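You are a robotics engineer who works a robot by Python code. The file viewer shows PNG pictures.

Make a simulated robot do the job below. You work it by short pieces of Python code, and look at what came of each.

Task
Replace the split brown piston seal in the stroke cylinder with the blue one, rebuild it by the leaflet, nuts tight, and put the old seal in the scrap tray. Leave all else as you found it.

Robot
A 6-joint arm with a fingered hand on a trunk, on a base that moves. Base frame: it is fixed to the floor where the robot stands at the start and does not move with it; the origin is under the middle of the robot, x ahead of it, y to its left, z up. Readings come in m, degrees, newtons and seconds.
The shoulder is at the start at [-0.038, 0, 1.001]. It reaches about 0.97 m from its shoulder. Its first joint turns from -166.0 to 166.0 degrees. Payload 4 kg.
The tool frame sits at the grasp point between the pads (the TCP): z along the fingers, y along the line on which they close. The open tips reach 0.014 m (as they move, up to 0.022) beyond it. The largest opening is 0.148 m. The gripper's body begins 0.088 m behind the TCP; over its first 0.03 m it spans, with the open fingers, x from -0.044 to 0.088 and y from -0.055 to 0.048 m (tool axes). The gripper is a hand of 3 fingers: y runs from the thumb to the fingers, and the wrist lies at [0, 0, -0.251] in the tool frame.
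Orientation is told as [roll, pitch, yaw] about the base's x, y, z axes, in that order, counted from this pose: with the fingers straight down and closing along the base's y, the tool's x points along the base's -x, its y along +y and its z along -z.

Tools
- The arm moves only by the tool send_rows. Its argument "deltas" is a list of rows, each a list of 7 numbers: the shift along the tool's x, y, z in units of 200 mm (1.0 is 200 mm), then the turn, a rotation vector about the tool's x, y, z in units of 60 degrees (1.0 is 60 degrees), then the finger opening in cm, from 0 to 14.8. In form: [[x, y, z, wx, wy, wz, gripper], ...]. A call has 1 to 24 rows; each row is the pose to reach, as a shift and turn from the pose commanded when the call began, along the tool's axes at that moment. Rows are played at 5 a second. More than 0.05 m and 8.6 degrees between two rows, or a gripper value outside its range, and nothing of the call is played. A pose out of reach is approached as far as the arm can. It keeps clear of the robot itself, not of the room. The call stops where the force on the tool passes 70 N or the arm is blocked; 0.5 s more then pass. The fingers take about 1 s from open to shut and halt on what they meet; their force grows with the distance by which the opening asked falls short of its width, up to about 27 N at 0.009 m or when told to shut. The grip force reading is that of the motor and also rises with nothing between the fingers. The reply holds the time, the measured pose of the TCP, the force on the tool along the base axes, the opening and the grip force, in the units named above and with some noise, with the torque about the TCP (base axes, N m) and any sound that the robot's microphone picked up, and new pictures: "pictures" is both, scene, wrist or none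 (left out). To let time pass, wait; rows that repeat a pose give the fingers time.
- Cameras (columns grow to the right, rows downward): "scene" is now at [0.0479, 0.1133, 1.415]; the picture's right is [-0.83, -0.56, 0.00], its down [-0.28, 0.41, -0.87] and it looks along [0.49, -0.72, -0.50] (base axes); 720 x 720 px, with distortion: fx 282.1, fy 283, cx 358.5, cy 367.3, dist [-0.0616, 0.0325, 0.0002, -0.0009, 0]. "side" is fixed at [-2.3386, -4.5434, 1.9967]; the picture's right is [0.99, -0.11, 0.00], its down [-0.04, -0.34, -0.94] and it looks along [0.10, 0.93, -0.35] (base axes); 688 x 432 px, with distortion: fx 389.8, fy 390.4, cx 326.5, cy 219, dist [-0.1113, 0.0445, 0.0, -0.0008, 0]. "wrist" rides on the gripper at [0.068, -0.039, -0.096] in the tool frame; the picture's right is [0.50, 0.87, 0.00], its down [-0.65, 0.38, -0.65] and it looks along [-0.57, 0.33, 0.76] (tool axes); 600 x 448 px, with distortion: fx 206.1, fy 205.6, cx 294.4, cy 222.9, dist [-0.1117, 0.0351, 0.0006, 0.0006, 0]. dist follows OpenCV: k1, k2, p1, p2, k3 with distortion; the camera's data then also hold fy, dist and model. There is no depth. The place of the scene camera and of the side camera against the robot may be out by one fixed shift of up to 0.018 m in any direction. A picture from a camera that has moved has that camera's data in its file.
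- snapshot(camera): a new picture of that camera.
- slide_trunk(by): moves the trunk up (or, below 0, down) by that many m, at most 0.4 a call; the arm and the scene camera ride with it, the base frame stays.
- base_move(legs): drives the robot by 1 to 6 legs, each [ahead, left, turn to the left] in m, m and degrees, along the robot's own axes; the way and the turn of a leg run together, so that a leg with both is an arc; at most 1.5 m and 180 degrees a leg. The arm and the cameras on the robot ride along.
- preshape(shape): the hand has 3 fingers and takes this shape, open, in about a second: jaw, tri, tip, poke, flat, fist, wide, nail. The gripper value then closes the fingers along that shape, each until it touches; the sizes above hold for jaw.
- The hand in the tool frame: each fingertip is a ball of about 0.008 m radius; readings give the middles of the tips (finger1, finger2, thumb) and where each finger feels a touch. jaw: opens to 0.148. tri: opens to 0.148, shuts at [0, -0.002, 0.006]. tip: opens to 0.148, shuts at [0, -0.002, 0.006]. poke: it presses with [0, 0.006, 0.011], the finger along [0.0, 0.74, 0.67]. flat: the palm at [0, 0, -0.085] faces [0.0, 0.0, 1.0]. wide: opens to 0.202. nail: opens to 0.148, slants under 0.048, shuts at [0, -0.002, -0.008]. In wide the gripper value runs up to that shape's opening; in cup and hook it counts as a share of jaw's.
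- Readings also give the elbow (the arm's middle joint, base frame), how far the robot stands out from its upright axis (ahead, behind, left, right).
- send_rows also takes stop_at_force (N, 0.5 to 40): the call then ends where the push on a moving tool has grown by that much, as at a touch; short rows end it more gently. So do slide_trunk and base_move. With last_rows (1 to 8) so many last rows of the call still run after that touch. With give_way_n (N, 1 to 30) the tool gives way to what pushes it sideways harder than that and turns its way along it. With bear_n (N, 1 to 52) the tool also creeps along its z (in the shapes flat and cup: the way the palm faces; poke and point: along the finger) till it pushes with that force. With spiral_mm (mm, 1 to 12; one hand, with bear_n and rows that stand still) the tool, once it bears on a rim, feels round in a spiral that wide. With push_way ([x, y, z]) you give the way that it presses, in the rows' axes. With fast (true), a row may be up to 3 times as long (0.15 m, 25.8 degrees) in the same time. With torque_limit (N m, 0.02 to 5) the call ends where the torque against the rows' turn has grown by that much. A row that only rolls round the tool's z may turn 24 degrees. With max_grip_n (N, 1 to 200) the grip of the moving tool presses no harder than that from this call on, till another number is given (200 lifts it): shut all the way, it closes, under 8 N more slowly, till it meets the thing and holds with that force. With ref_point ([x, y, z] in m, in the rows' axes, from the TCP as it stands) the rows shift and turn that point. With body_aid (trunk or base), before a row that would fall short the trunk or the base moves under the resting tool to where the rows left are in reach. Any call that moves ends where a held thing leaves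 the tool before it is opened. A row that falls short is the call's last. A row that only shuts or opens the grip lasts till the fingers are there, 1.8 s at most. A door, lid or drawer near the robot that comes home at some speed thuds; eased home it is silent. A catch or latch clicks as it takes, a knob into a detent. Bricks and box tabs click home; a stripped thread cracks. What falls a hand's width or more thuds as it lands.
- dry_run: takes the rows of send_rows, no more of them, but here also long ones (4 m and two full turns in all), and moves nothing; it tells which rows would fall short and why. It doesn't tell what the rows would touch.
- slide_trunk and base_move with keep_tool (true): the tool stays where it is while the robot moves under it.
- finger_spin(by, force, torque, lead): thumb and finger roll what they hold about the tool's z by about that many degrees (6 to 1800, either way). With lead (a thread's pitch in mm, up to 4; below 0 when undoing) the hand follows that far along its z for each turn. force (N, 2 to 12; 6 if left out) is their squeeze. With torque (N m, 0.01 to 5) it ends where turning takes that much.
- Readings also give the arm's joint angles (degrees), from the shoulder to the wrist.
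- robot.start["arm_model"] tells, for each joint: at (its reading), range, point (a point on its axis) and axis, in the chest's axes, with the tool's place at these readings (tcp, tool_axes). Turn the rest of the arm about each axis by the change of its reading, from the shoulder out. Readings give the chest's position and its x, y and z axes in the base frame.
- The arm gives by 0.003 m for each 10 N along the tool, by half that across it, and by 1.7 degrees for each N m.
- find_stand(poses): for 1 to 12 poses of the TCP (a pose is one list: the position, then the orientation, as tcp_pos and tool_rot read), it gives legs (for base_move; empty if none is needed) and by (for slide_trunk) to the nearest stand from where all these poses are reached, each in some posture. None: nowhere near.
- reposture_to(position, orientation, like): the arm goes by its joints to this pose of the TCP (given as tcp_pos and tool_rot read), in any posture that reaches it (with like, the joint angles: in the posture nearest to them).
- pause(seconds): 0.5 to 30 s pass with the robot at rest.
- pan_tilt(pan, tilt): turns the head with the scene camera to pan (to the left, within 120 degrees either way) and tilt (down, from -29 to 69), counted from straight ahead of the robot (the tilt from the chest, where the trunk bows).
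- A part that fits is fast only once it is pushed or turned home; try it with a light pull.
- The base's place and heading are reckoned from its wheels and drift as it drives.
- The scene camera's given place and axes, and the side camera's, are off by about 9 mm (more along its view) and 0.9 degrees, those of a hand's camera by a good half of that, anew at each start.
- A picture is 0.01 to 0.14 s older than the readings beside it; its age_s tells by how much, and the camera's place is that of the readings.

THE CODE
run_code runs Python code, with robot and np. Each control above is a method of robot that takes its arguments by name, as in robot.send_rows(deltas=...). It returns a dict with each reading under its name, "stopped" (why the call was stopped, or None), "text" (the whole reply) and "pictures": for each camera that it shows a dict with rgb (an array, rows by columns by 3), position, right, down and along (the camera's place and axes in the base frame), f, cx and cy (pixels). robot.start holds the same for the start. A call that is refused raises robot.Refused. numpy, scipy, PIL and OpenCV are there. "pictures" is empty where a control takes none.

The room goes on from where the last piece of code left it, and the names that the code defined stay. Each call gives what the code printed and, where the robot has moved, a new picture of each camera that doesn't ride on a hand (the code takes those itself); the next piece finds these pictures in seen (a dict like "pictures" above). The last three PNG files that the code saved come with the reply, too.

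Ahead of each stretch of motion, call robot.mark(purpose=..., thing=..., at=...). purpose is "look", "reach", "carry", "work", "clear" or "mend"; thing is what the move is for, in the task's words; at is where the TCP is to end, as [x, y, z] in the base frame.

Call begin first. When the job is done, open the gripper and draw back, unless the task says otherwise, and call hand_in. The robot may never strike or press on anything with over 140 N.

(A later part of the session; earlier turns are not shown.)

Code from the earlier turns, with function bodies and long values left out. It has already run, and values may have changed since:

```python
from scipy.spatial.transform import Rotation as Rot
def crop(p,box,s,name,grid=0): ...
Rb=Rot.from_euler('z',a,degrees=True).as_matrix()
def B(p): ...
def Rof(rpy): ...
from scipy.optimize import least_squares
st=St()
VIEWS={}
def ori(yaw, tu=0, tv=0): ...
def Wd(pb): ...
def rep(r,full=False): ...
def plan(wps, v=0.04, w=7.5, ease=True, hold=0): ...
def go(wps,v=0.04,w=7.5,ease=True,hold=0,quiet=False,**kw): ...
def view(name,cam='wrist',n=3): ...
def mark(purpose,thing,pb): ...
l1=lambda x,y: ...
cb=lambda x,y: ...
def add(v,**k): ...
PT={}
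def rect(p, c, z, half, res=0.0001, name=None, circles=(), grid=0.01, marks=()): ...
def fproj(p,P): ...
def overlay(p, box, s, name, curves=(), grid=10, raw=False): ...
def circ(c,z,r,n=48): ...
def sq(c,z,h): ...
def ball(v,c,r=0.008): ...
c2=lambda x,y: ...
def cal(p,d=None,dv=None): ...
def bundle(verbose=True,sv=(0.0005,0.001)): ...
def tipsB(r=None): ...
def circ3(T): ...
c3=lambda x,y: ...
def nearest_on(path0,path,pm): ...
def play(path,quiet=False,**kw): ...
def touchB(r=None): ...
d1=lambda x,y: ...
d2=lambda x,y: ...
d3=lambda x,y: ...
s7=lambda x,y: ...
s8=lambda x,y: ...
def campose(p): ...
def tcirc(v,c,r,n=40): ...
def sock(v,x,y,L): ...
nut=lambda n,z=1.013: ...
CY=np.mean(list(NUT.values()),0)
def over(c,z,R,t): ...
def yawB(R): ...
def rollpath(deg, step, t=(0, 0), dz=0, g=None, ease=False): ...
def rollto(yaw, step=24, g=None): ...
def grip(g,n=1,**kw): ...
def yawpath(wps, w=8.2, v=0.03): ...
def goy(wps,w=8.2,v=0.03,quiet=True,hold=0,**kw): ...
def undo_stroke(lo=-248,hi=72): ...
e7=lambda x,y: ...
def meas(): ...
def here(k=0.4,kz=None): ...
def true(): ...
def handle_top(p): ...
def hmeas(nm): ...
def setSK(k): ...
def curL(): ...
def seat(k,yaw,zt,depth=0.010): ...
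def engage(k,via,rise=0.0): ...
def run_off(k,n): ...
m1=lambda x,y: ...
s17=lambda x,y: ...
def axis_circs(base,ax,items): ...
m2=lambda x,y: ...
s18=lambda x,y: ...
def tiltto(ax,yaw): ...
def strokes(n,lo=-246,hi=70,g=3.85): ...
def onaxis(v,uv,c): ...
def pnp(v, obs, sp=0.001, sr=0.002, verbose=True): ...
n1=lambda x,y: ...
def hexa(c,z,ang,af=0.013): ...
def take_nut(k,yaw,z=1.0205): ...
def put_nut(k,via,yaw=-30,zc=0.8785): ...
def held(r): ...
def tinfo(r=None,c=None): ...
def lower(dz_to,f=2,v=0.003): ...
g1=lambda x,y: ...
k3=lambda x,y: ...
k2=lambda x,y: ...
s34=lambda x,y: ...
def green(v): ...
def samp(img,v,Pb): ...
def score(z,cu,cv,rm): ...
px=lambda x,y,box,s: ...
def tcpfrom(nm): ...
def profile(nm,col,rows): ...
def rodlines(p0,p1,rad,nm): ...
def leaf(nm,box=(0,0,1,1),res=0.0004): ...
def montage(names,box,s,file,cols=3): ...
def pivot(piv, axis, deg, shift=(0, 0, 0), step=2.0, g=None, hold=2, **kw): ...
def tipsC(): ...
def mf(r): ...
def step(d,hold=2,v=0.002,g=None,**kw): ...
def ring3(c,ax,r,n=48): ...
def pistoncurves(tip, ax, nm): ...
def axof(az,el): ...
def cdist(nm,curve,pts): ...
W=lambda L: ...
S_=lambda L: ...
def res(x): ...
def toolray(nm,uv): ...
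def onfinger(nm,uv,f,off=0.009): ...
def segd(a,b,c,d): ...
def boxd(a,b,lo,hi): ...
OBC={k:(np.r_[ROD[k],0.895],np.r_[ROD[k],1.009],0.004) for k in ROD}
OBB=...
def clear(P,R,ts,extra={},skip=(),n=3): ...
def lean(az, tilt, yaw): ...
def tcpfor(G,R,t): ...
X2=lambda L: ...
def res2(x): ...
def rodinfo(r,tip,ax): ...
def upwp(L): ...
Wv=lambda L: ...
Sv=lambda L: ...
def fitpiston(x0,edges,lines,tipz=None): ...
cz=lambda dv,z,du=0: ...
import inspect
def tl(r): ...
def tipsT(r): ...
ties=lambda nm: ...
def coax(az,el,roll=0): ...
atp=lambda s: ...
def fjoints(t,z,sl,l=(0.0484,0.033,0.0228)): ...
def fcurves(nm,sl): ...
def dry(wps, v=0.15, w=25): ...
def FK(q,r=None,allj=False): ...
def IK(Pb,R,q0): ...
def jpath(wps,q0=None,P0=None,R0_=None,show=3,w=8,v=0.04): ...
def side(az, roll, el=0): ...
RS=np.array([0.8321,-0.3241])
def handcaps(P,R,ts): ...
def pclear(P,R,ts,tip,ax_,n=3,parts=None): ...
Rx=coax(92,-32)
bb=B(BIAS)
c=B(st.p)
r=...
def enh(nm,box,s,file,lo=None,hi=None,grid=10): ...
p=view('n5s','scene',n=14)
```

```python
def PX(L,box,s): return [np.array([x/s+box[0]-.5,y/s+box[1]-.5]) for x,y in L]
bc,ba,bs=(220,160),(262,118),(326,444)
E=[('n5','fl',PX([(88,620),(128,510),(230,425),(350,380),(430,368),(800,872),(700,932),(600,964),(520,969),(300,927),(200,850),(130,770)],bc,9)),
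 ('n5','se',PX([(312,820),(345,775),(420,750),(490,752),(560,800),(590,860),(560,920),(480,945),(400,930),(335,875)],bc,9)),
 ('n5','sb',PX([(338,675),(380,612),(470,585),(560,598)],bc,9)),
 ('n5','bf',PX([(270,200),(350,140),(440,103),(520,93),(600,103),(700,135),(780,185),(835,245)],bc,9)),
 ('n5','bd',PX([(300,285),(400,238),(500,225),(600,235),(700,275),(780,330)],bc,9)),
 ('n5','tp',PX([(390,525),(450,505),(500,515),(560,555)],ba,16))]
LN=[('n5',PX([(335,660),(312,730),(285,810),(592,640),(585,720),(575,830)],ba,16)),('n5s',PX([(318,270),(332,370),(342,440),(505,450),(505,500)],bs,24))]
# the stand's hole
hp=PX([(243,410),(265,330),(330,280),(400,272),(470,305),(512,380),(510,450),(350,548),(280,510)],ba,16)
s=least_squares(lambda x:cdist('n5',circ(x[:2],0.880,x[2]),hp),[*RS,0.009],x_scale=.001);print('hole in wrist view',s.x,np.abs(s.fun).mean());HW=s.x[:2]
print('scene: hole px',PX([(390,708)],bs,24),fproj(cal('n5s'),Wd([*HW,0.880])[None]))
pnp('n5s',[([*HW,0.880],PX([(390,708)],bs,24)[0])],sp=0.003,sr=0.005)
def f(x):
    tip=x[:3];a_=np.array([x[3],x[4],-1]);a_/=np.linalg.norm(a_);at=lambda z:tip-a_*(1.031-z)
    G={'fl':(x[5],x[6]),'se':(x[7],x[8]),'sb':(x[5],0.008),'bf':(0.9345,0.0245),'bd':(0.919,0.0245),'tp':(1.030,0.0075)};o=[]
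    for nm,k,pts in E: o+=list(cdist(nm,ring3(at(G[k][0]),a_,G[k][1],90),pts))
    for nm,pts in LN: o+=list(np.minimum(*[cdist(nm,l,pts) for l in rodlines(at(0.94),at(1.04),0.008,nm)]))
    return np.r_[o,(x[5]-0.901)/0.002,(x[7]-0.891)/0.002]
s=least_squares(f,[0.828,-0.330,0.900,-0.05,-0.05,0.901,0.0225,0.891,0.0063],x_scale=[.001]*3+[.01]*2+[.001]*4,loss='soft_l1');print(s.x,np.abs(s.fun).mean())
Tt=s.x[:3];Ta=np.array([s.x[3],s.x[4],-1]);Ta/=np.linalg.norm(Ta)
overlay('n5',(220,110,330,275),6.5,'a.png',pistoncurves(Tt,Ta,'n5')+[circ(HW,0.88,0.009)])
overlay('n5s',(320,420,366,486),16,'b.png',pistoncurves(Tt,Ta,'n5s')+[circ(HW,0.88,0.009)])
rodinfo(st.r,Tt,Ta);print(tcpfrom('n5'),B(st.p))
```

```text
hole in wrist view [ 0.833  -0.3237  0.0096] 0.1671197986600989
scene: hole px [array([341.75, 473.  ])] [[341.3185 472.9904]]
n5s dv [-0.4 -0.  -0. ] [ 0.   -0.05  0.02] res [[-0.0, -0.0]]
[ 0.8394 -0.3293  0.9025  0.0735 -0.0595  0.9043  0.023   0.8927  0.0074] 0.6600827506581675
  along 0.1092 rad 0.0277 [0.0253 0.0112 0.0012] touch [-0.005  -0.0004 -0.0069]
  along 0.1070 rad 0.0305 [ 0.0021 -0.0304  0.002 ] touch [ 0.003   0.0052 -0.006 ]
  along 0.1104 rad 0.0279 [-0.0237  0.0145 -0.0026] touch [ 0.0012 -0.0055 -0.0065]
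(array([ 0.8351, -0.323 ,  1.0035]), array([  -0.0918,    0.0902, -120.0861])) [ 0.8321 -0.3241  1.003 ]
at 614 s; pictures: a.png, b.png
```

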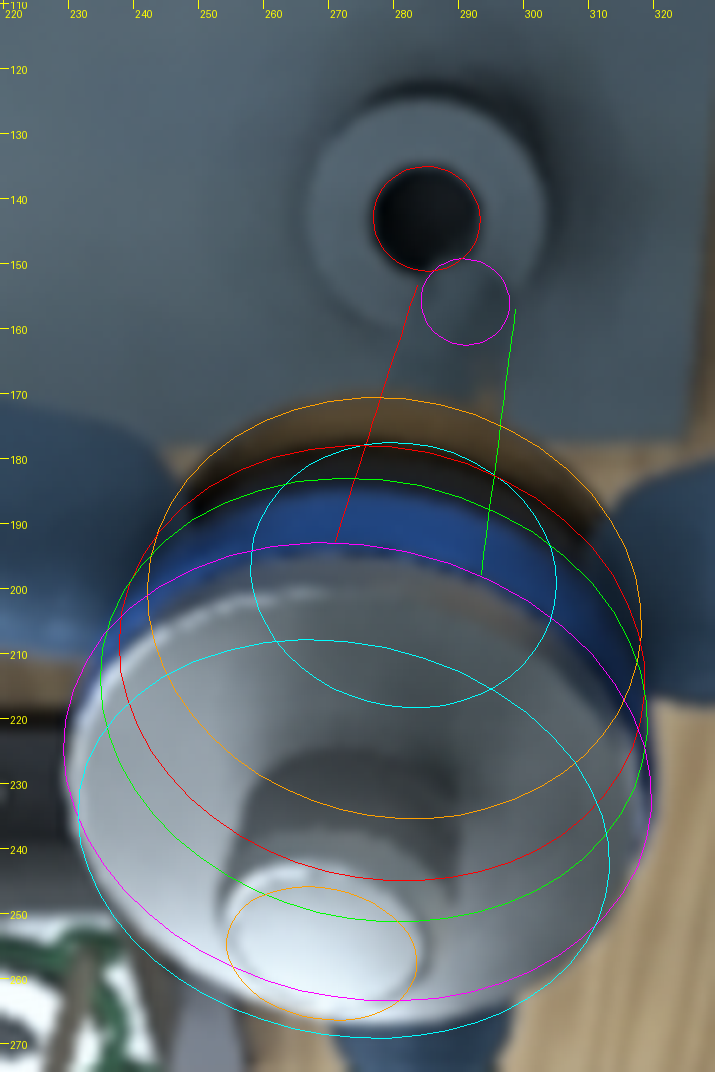

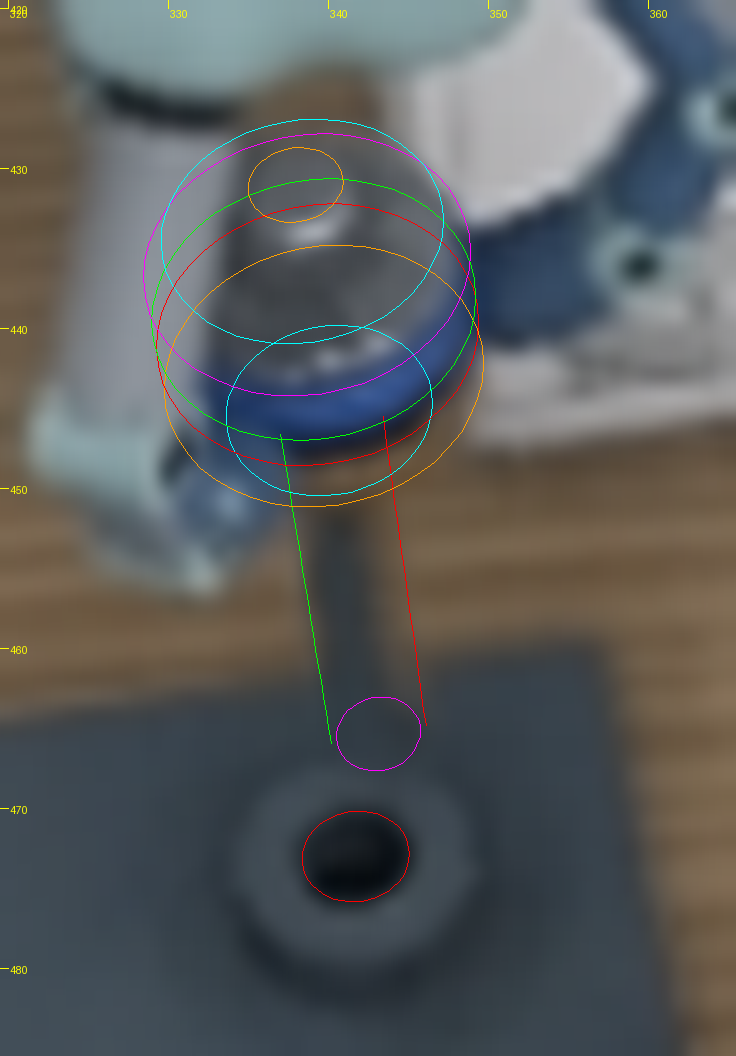

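```python
P5,e5=tcpfrom('n5');Rm=Rof(st.r['tool_rot'])
TIPT=(Rb.T@st.R).T@(Tt-P5);AXT=(Rb.T@st.R).T@Ta;print(TIPT,AXT)
k=np.cross(Ta,[0,0,-1.]);D=Rot.from_rotvec(Rb@k/np.linalg.norm(k)*np.arcsin(np.linalg.norm(k))).as_matrix();Rv=D@st.R
OFF=P5-B(st.p);print(OFF)
OFF=0.5*OFF+0.5*(bb+np.array([0.0008,0.0002,0]))+0.5*np.array([0.0,0,0]);print(OFF)
Pv=tcpfor([*HW,0.885],Rv,TIPT)-OFF
r=go([(Pv,Rv,0)],v=0.006,w=2,quiet=True,hold=1);rep(r)
p=view('n6',n=12);Pm,_=tcpfrom('n6');Rn=Rb.T@campose('n6')[1];t6=Pm+Rn@TIPT;print('tip',t6)
enh('n6',(258,118,312,178),16,'a.png',grid=5)
overlay('n6',(258,118,312,178),16,'b.png',pistoncurves(t6,Rn@AXT,'n6')[:3]+[circ(HW,0.88,0.0096)])
```

```text
[-0.0033  0.0069  0.101 ] [-0.0147  0.093   0.9956]
[0.003  0.0011 0.0005]
[0.0025 0.0004 0.0007]
t 614.6 tcpB [ 0.8358 -0.3235  0.9853] rotB [  -5.2    1.  -120.1] F_B [ 0.9 -0.2 -3.5] T_B [-0.01 -0.   -0.02] w 0.0439 ff 18.0 stop None
   | touch: [[0.0189, 0.0088, -0.0026], [-0.0202, 0.0119, -0.0014], [-0.0025, -0.0268, -0.0003]]
   | joints allow a turn about the tool's z of: [120.0, -210.0]
tip [ 0.8328 -0.325   0.8845]
at 615 s; pictures: scene, side, a.png, b.png
```

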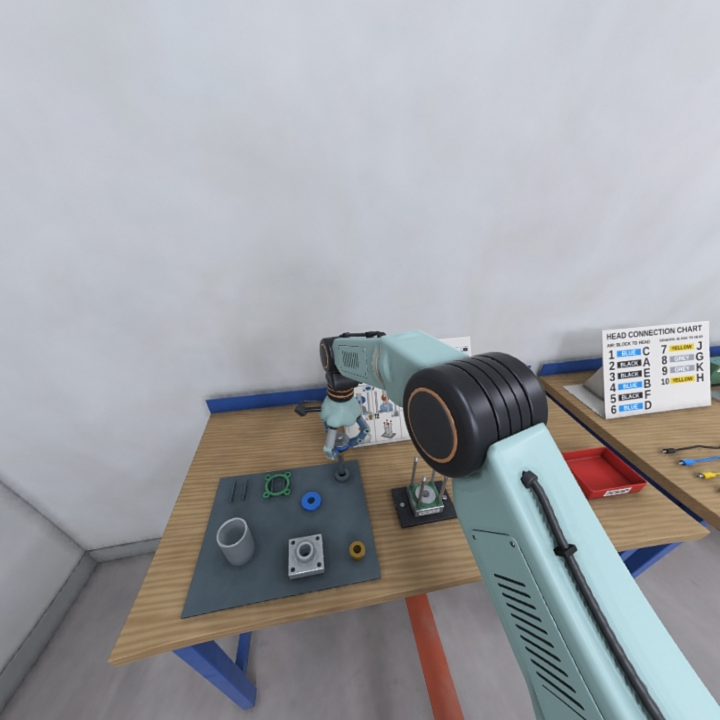

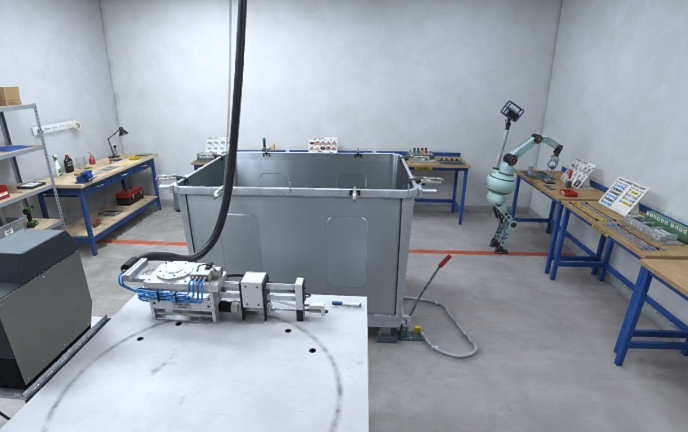

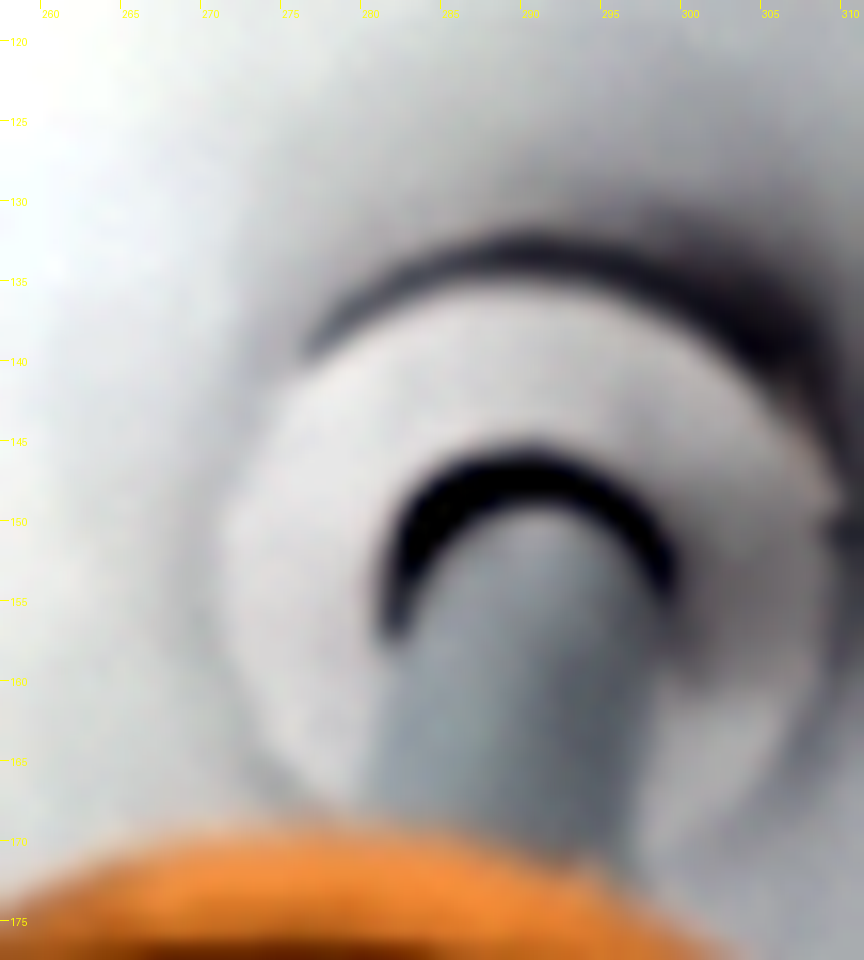

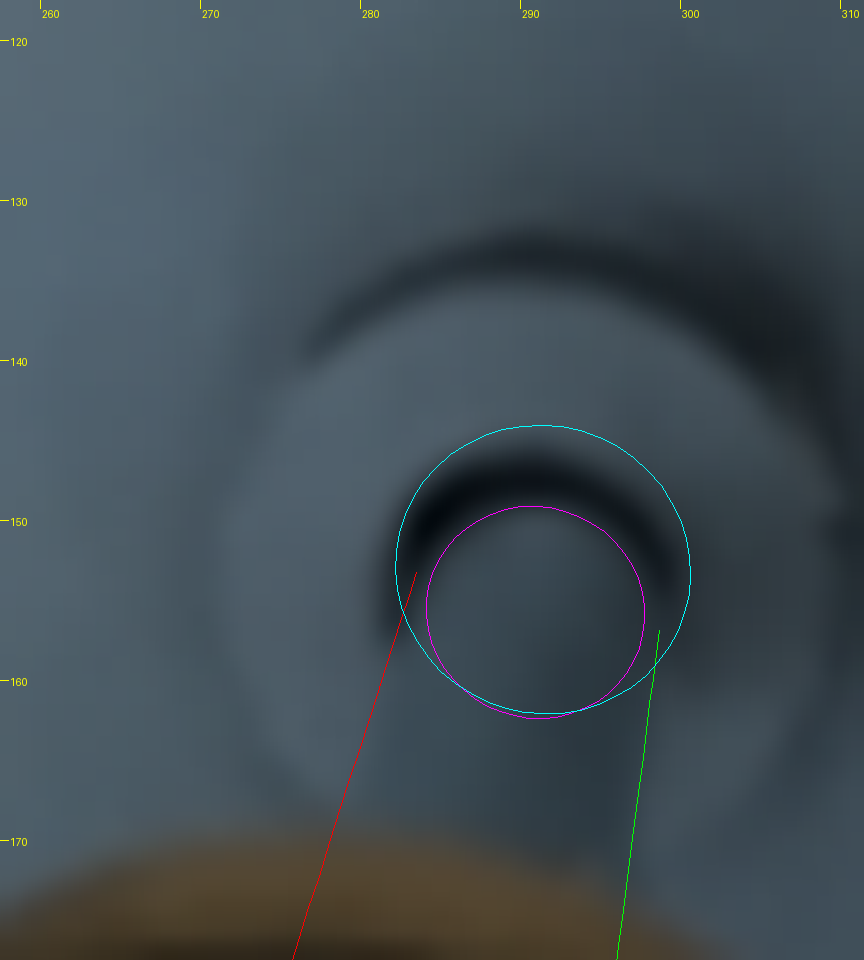

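```python
c=B(st.p)
r=go([(c+[-0.0007,0,-0.003],Rv,0),(c+[-0.0007,0,-0.023],Rv,0)],v=0.003,ease=False,quiet=True,stop_at_force=4,max_grip_n=27);rep(r,True);print(B(st.p))
```

```text
t 616.7 tcpB [ 0.8338 -0.3239  0.969 ] rotB [  -5.7    0.9 -120.1] F_B [-0.2 -0.4 -2.1] T_B [-0.04 -0.03  0.02] w 0.0438 ff 27.2 stop stopped in row 8: the force on the tool changed by as much as was asked; the commanded pose now lies on the row's line, as far along as the tool got
   | fingertips: [[0.0219, 0.0119, -0.0096], [-0.0236, 0.0128, -0.0093], [-0.0001, -0.0318, -0.0045]]
   | touch: [[0.0187, 0.0104, -0.0021], [-0.0199, 0.0117, -0.0006], [-0.0019, -0.0272, 0.0003]]
   | joint angles: [-15.9, 39.5, 0.0, 68.6, 2.5, 67.2, 44.5]
   | joints allow a turn about the tool's z of: [120.0, -210.0]
   | stopped in row 8: the force on the tool changed by as much as was asked; the commanded pose now lies on the row's line, as far along as the tool got
[ 0.8329 -0.3239  0.969 ]
at 617 s; pictures: scene, side
```

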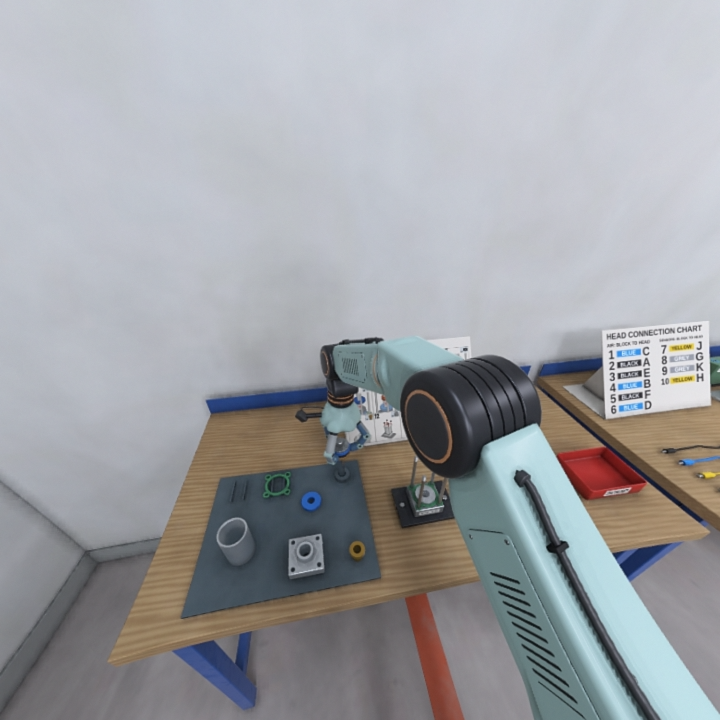

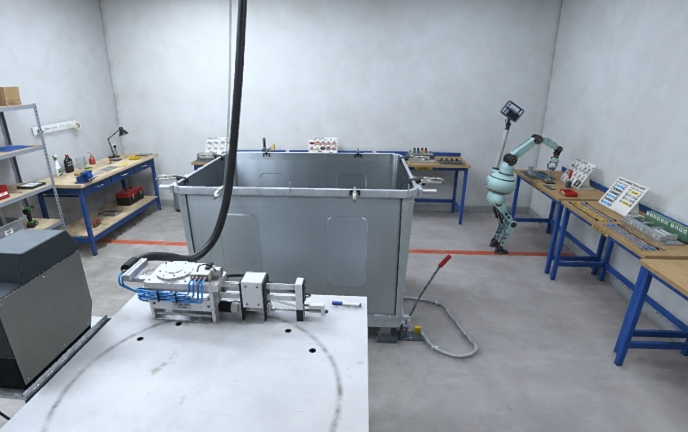

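```python
mark('work','split brown piston seal',B(st.p)-[0,0,0.03])
p=view('n7',n=5)
for i in range(4):
    r=step([0,0,-0.002],hold=1,v=0.001)
    print('     ',r['width'],r['fingertips'],r.get('touch'))
    if r['stopped']: break
p=view('n8',n=5);montage(['n7','n8'],(215,130,335,280),5,'a.png')
p=view('n8s','scene',n=6);crop(p,(315,420,375,490),14,'b.png',10)
```

```text
d [ 0.  0. -2.] tcp [ 0.8347 -0.3237  0.9687] F [-0.3  0.7  3.2] mean [-0.34  0.75  3.2 ] T [0.01 0.07 0.  ] ff 27.0 [] 
      0.0438 [[0.0219, 0.0119, -0.0096], [-0.0236, 0.0128, -0.0093], [-0.0001, -0.0318, -0.0045]] [[0.0184, 0.0093, -0.0029], [-0.02, 0.0112, -0.0004], [-0.002, -0.0267, 0.0007]]
d [ 0.  0. -2.] tcp [ 0.8343 -0.3237  0.9684] F [-0.9  0.1  3.4] mean [-0.94  0.13  3.4 ] T [-0.    0.01 -0.01] ff 26.8 [] 
      0.0438 [[0.0219, 0.0119, -0.0096], [-0.0236, 0.0128, -0.0093], [-0.0001, -0.0321, -0.006]] [[0.0178, 0.0102, -0.002], [-0.0202, 0.0112, -0.0007], [-0.0015, -0.0274, 0.0005]]
d [ 0.  0. -2.] tcp [ 0.8351 -0.324   0.9678] F [-0.4  0.3  8.6] mean [-0.37  0.34  8.6 ] T [0.04 0.04 0.01] ff 27.1 [] 
      0.0438 [[0.0219, 0.0119, -0.0096], [-0.0236, 0.0128, -0.0093], [-0.0001, -0.0321, -0.006]] [[0.0179, 0.0102, -0.0018], [-0.0202, 0.0113, 0.0], [-0.002, -0.0282, 0.0011]]
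d [ 0.  0. -2.] tcp [ 0.8335 -0.3226  0.9624] F [-0.6 -0.5  0.1] mean [-0.61 -0.52  0.1 ] T [ 0.01 -0.03 -0.02] ff 26.7 [] 
      0.0433 [[0.0225, 0.0123, -0.0086], [-0.0235, 0.0117, -0.0093], [-0.0001, -0.0321, -0.006]] [[0.0196, 0.0055, -0.0025], [-0.0206, 0.0082, -0.0016], [-0.0002, -0.0275, 0.0012]]
at 621 s; pictures: scene, side, a.png, b.png
```

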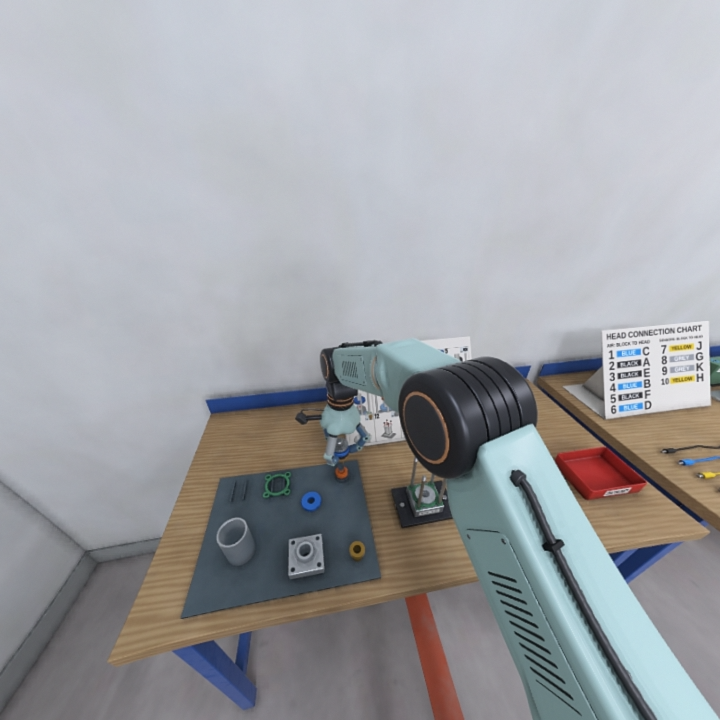

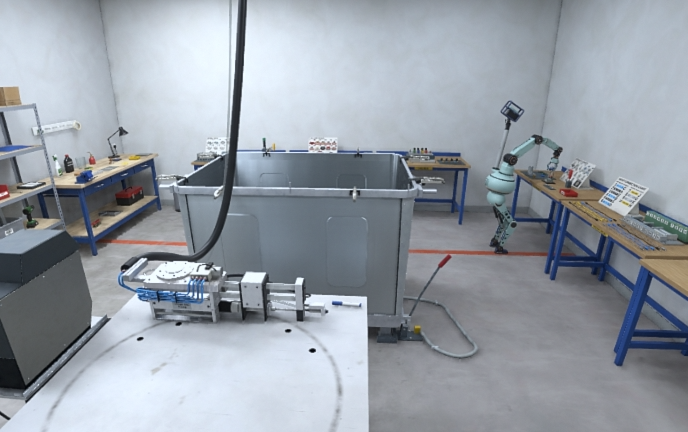

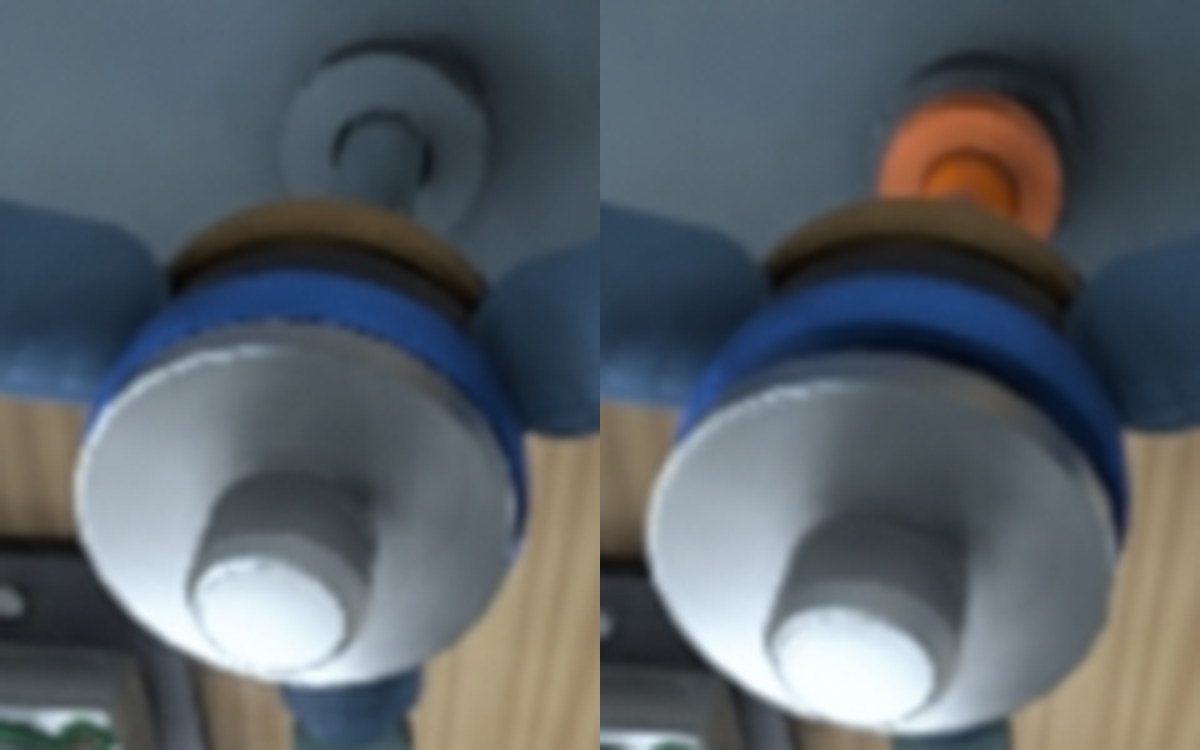

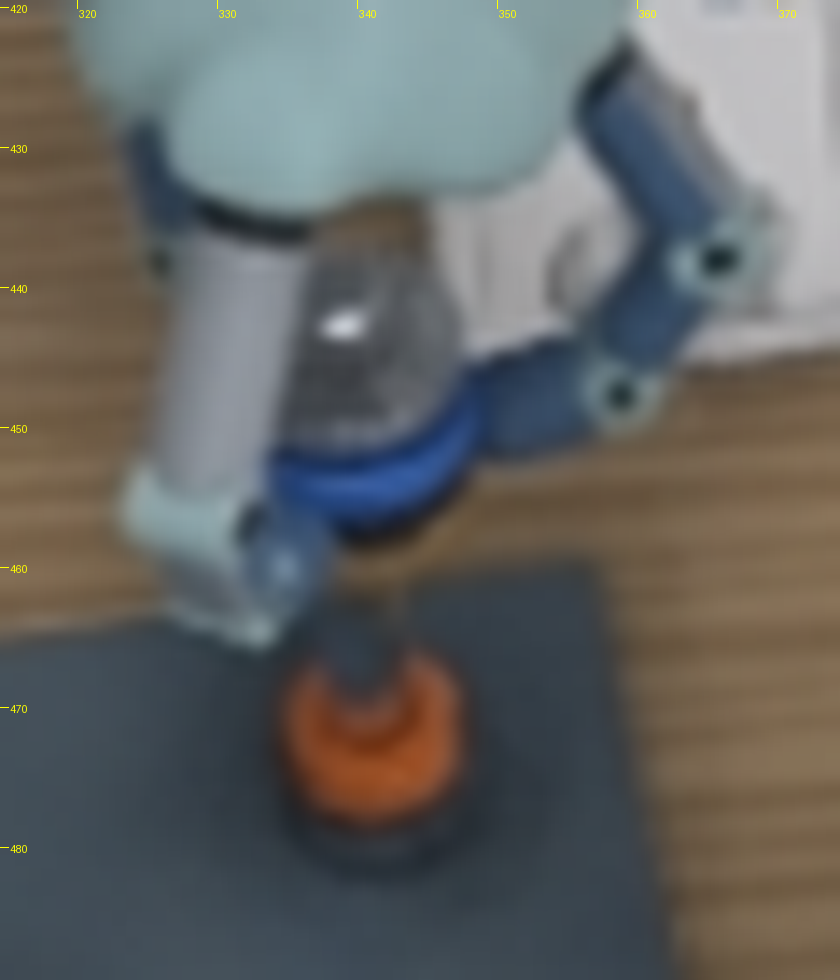

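```python
p=view('n9',n=12);crop(p,(255,125,325,185),14,'a.png',10)
mark('carry','piston',B(st.p)+[0,0,0.05])
r=step([0,0,0.0105],hold=1,v=0.0025,max_grip_n=20)
r=step([0,0,-0.0065],hold=1,v=0.002)
p=view('n10',n=5);montage(['n7','n10'],(215,130,335,280),5,'b.png')
```

```text
d [ 0.   0.  10.5] tcp [ 0.8358 -0.3228  0.9718] F [ 0.9 -0.2 -3.4] mean [ 0.86 -0.25 -3.4 ] T [-0.09 -0.04  0.03] ff 20.0 [] 
d [ 0.   0.  -6.5] tcp [ 0.8352 -0.3228  0.9665] F [ 0.2 -1.1 -3.9] mean [ 0.2  -1.08 -3.9 ] T [-0.04 -0.02 -0.02] ff 20.2 []
at 624 s; pictures: scene, side, a.png, b.png
```

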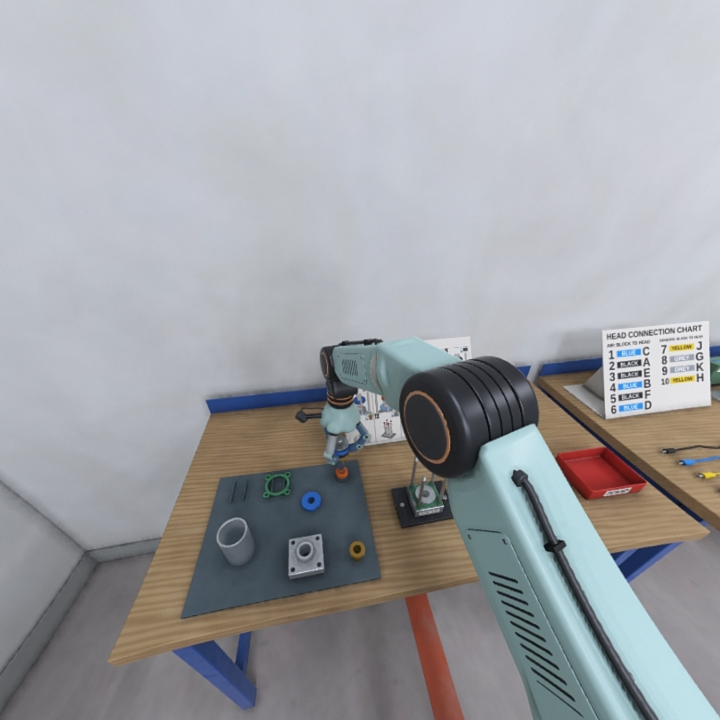

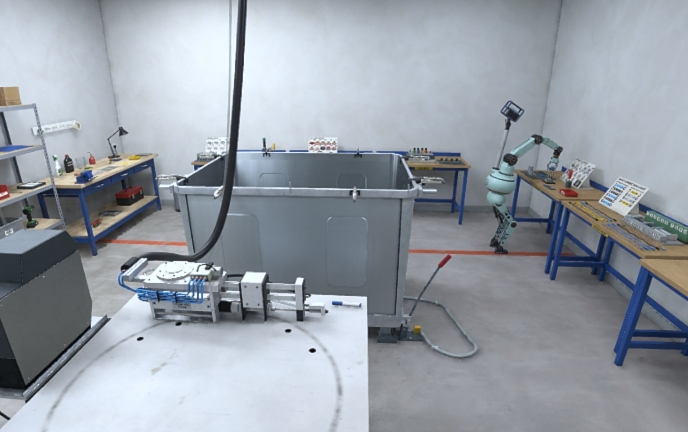

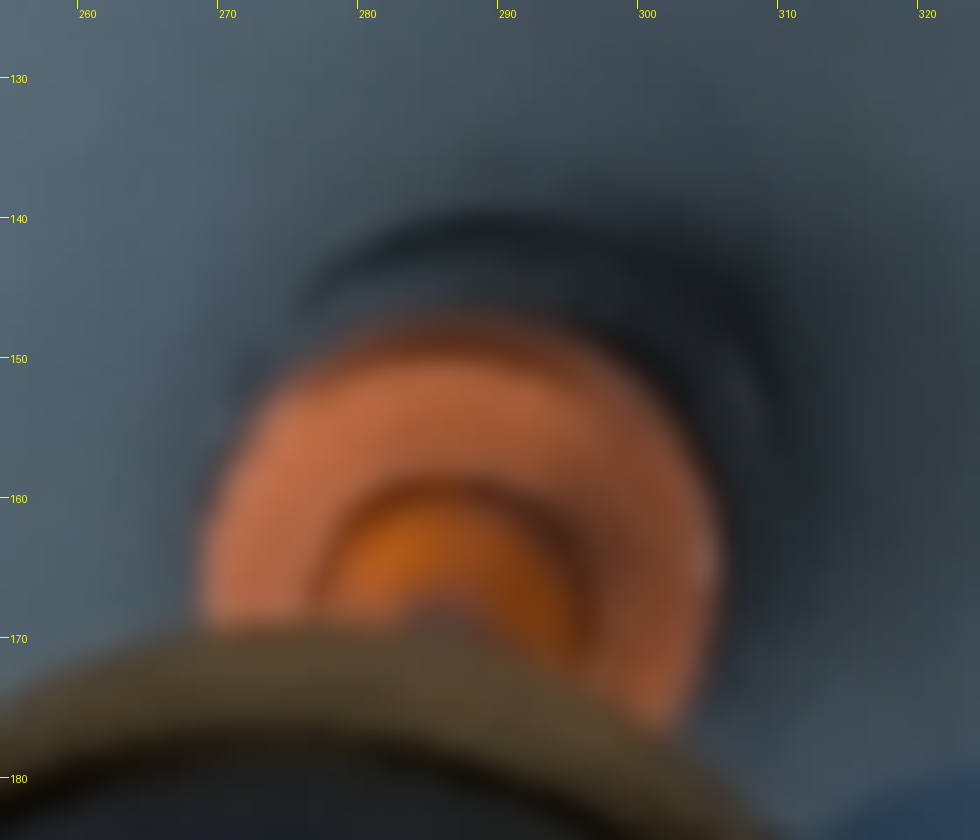

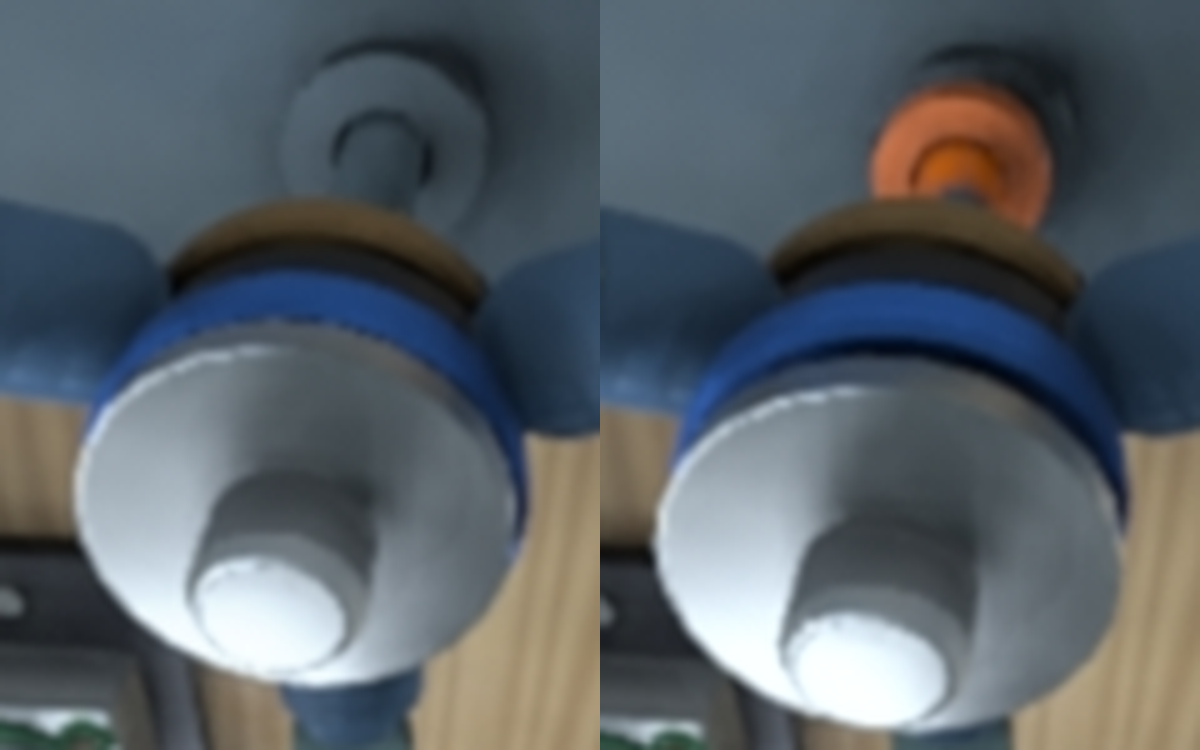

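```python
p=view('n10',n=14)
for nm,f in (('n7','a.png'),('n9','b.png'),('n10','c.png')):
    enh(nm,(235,160,325,225),12,f,lo=np.array([0,0,0]),hi=np.array([110,130,170]),grid=5)
print(st.r['fingertips'],st.r['touch'])
```

```text
[[0.0228, 0.0116, -0.0092], [-0.0235, 0.0117, -0.0093], [0.0003, -0.0295, -0.0077]] [[0.0194, 0.0066, -0.0028], [-0.02, 0.0098, -0.0022], [0.0006, -0.0262, -0.0073]]
at 624 s; pictures: a.png, b.png, c.png
```

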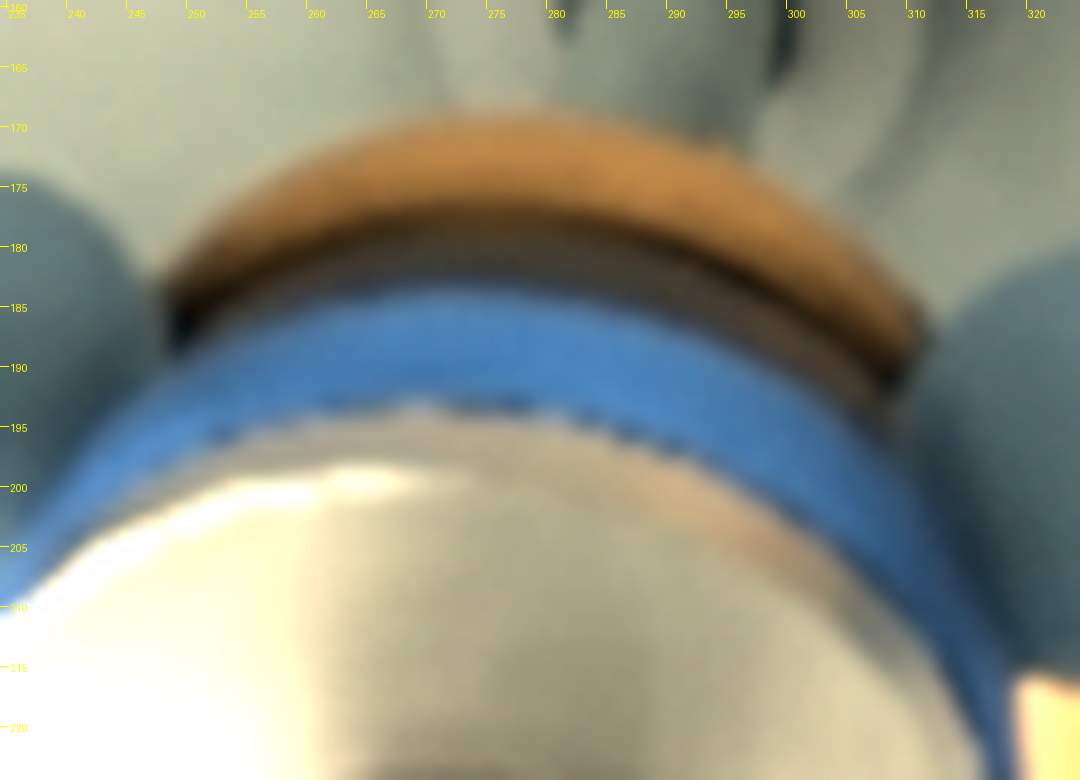

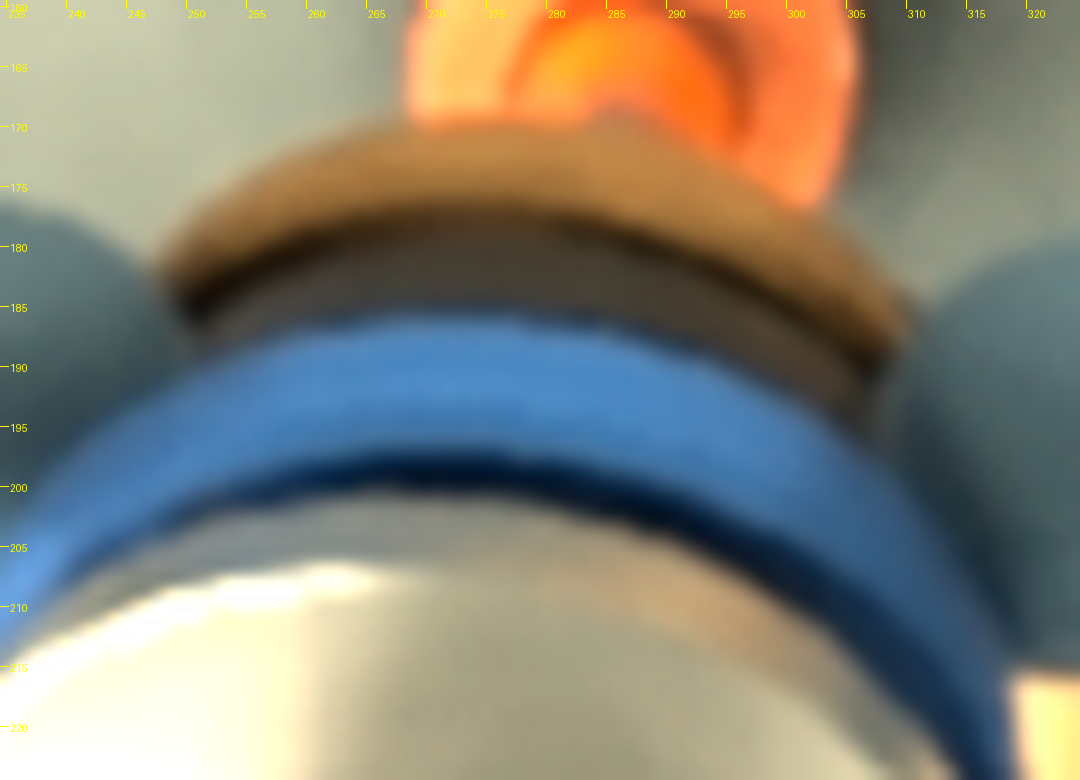

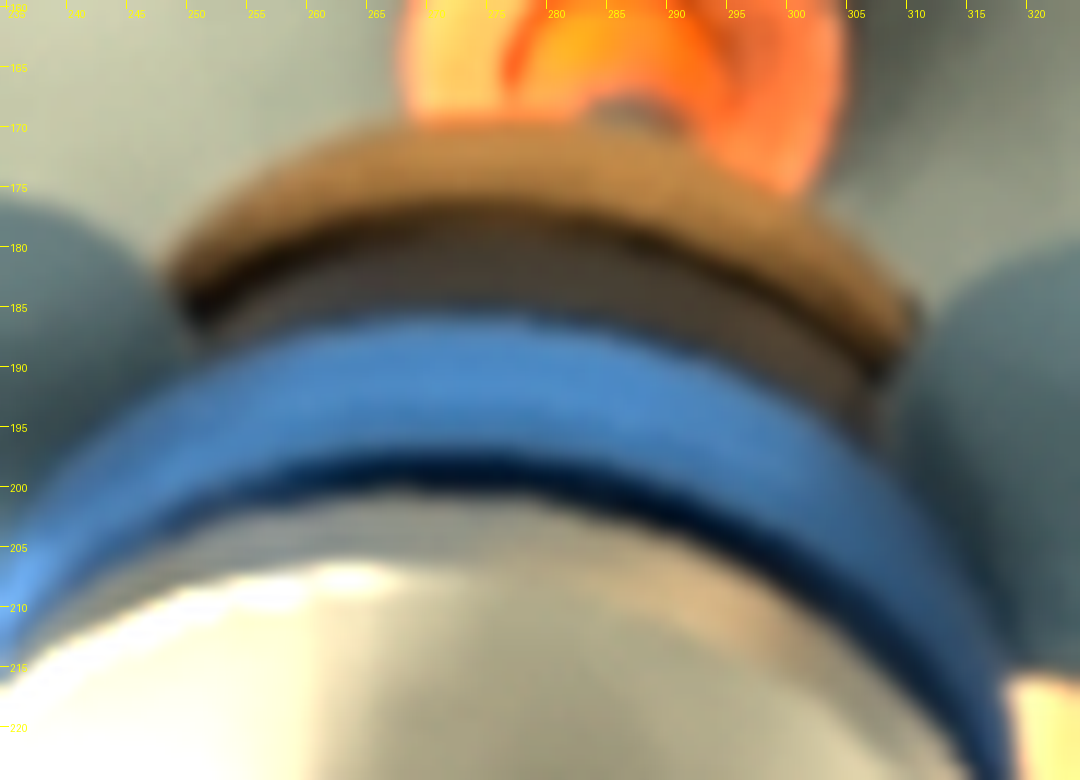

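```python
for k in ('hBL','hFL','hFR','leafBL','leafBR','leafTR','matBR','matBL','matFR','plBL','plBR'): print(k,B(PT[k]))
OBB['holder']=(np.array([0.815,-0.75,0.8]),np.array([0.885,-0.68,0.94]))
OBC['bumper']=(np.array([*HW,0.87]),np.array([*HW,0.8785]),0.021)
OBC['gasket']=(np.array([0.8313,-0.154,0.84]),np.array([0.8313,-0.154,0.841]),0.04)
LS=np.array([0.848,-0.515])
for e in (15,18,21):
  for H in (0.032,0.035):
    R=coax(-90,-e);P=tcpfor([*LS,0.863+H],R,[0,0,-0.001]);print(e,H,P.round(4),clear(P,R,(0.029,)*3,n=3),clear(P,R,(0.038,)*3,n=3))
Rl=coax(-90,-18);Pl=tcpfor([*LS,0.863+0.033],Rl,[0,0,-0.001])
q=jpath([([0.835,-0.323,1.02],st.R),([0.845,-0.43,1.02],lean(90,25,-60)),([0.848,-0.50,0.97],lean(90,55,-10)),(Pl,Rl),(Pl+[0,0.04,0.05],Rl)])
for yaw in (-90,90):
    print('pinch yaw',yaw)
    jpath([([0.848,-0.55,0.96],ori(yaw/2)),([0.848,-0.575,0.882],lean(-90,20,yaw)),([0.848,-0.55,0.93],lean(90,25,yaw)),([0.848,-0.50,0.96],lean(90,80,yaw)),([0.82,-0.50,1.12],lean(90,80,yaw)),([*CY,1.12],lean(135,80,yaw+45)),([*CY,0.985],lean(135,80,yaw+45))],q0=q,P0=Pl+[0,0.04,0.05],R0_=Rl)
```

```text
hBL [ 0.8699 -0.6926  0.9326]
hFL [ 0.8212 -0.6871  0.9429]
hFR [ 0.8283 -0.7359  0.9307]
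leafBL [ 0.9272 -0.3532  0.8677]
leafBR [ 0.9277 -0.772   0.8679]
leafTR [ 1.0852 -0.7771  1.1255]
matBR [ 0.8805 -0.3748  0.8652]
matBL [0.8812 0.0054 0.8658]
matFR [ 0.582  -0.374   0.8651]
plBL [ 0.7714 -0.445   0.8677]
plBR [ 0.7704 -0.5847  0.8675]
15 0.032 [ 0.848  -0.516   0.8947] [(-0.0009, 'wrist', 'bumper'), (0.0025, 'f1mid', 'bench'), (0.0025, 'f2mid', 'bench')] [(-0.0009, 'wrist', 'bumper'), (-0.0005, 'f1mid', 'bench'), (-0.0005, 'f2mid', 'bench')]
15 0.035 [ 0.848  -0.516   0.8977] [(0.002, 'wrist', 'bumper'), (0.0055, 'f1mid', 'bench'), (0.0055, 'f2mid', 'bench')] [(0.002, 'wrist', 'bumper'), (0.0025, 'f1mid', 'bench'), (0.0025, 'f2mid', 'bench')]
18 0.032 [ 0.848  -0.516   0.8947] [(0.0037, 'f1mid', 'bench'), (0.0037, 'f2mid', 'bench'), (0.0083, 'wrist', 'bumper')] [(0.0007, 'f1mid', 'bench'), (0.0007, 'f2mid', 'bench'), (0.0083, 'wrist', 'bumper')]
18 0.035 [ 0.848  -0.516   0.8977] [(0.0067, 'f1mid', 'bench'), (0.0067, 'f2mid', 'bench'), (0.0111, 'wrist', 'bumper')] [(0.0037, 'f1mid', 'bench'), (0.0037, 'f2mid', 'bench'), (0.0105, 'f2prox', 'leaflet')]
21 0.032 [ 0.848  -0.5159  0.8946] [(0.0049, 'f1mid', 'bench'), (0.0049, 'f2mid', 'bench'), (0.012, 'f2prox', 'leaflet')] [(0.0019, 'f1mid', 'bench'), (0.0019, 'f2mid', 'bench'), (0.0105, 'f2prox', 'leaflet')]
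21 0.035 [ 0.848  -0.5159  0.8976] [(0.0079, 'f1mid', 'bench'), (0.0079, 'f2mid', 'bench'), (0.012, 'f2prox', 'leaflet')] [(0.0049, 'f1mid', 'bench'), (0.0049, 'f2mid', 'bench'), (0.0105, 'f2prox', 'leaflet')]
[ 0.835 -0.323  1.02 ] n 2 q [-16.  37.   0.  65.   2.  73.  45.] step 4 over 0 err 0.0 elbow [ 0.53 -0.43  1.35] wrist [ 0.85 -0.34  1.27]
[ 0.845 -0.43   1.02 ] n 9 q [-18.  37.   0.  68. -27.  76.  -4.] step 6 over 0 err 0.0 elbow [ 0.53 -0.43  1.35] wrist [ 0.84 -0.32  1.25]
[ 0.848 -0.5    0.97 ] n 8 q [-20.  49.   0.  69. -54.  84. -39.] step 5 over 0 err 0.0 elbow [ 0.57 -0.4   1.29] wrist [ 0.85 -0.29  1.11]
[ 0.848 -0.516  0.896] n 3 q [-20.  65.   0.  62. -66.  93. -41.] step 6 over 0 err 0.0 elbow [ 0.59 -0.38  1.19] wrist [ 0.85 -0.28  0.97]
[ 0.848 -0.476  0.946] n 2 q [-24.  62.   0.  59. -64.  98. -45.] step 3 over 0 err 0.0 elbow [ 0.58 -0.36  1.21] wrist [ 0.85 -0.24  1.02]
pinch yaw -90
[ 0.848 -0.55   0.96 ] n 11 q [  4.  36.   0.  77.   1.  59. -50.] step 8 over 0 err 0.0 elbow [ 0.53 -0.52  1.36] wrist [ 0.85 -0.55  1.21]
[ 0.848 -0.575  0.882] n 7 q [ 15.  46.   0.  74.  25.  60. -29.] step 4 over 0 err 0.0 elbow [ 0.56 -0.58  1.3 ] wrist [ 0.85 -0.66  1.12]
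[ 0.848 -0.55   0.93 ] n 6 q [ -6.  40.   0.  78. -30.  60.  23.] step 10 over 0 err 0.0 elbow [ 0.55 -0.48  1.33] wrist [ 0.85 -0.44  1.16]
[ 0.848 -0.5    0.96 ] n 7 q [-23.  63.   0.  61. -70. 101.  46.] step 8 over 0 err 0.0 elbow [ 0.59 -0.37  1.2 ] wrist [ 0.85 -0.25  1.  ]
[ 0.82 -0.5   1.12] n 5 q [-24.  43.   0.  72. -71. 105.  38.] step 4 over 0 err 0.0 elbow [ 0.54 -0.39  1.32] wrist [ 0.82 -0.25  1.16]
[ 0.722 -0.514  1.12 ] n 6 q [ -30.   11.    0.  135. -102.   78.   63.] step 13 over 0 err 0.0 elbow [ 0.39 -0.45  1.46] wrist [ 0.55 -0.34  1.16]
[ 0.722 -0.514  0.985] n 4 q [ -28.   34.    0.  134. -107.   82.   84.] step 6 over 0 err 0.0 elbow [ 0.5  -0.39  1.37] wrist [ 0.55 -0.34  1.03]
pinch yaw 90
[ 0.848 -0.55   0.96 ] n 11 q [   4.   36.    0.   77.    1.   59. -140.] step 13 over 0 err 0.0 elbow [ 0.53 -0.52  1.36] wrist [ 0.85 -0.55  1.21]
[ 0.848 -0.575  0.882] n 7 q [  15.   46.    0.   74.   25.   60. -209.] step 10 over 37 err 0.0 elbow [ 0.56 -0.58  1.3 ] wrist [ 0.85 -0.66  1.12]
[ 0.848 -0.55   0.93 ] n 6 q [  -6.   40.    0.   78.  -30.   60. -157.] step 10 over 30 err 0.0 elbow [ 0.55 -0.48  1.33] wrist [ 0.85 -0.44  1.16]
[ 0.848 -0.5    0.96 ] n 7 q [ -23.   63.    0.   61.  -70.  101. -134.] step 8 over 0 err 0.0 elbow [ 0.59 -0.37  1.2 ] wrist [ 0.85 -0.25  1.  ]
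[ 0.82 -0.5   1.12] n 5 q [ -24.   43.    0.   72.  -71.  105. -142.] step 4 over 0 err 0.0 elbow [ 0.54 -0.39  1.32] wrist [ 0.82 -0.25  1.16]
[ 0.722 -0.514  1.12 ] n 6 q [ -30.   11.    0.  135. -102.   78. -117.] step 13 over 0 err 0.0 elbow [ 0.39 -0.45  1.46] wrist [ 0.55 -0.34  1.16]
[ 0.722 -0.514  0.985] n 4 q [ -28.   34.    0.  134. -107.   82.  -96.] step 6 over 0 err 0.0 elbow [ 0.5  -0.39  1.37] wrist [ 0.55 -0.34  1.03]
at 624 s; pictures: none, as the robot has not moved
```

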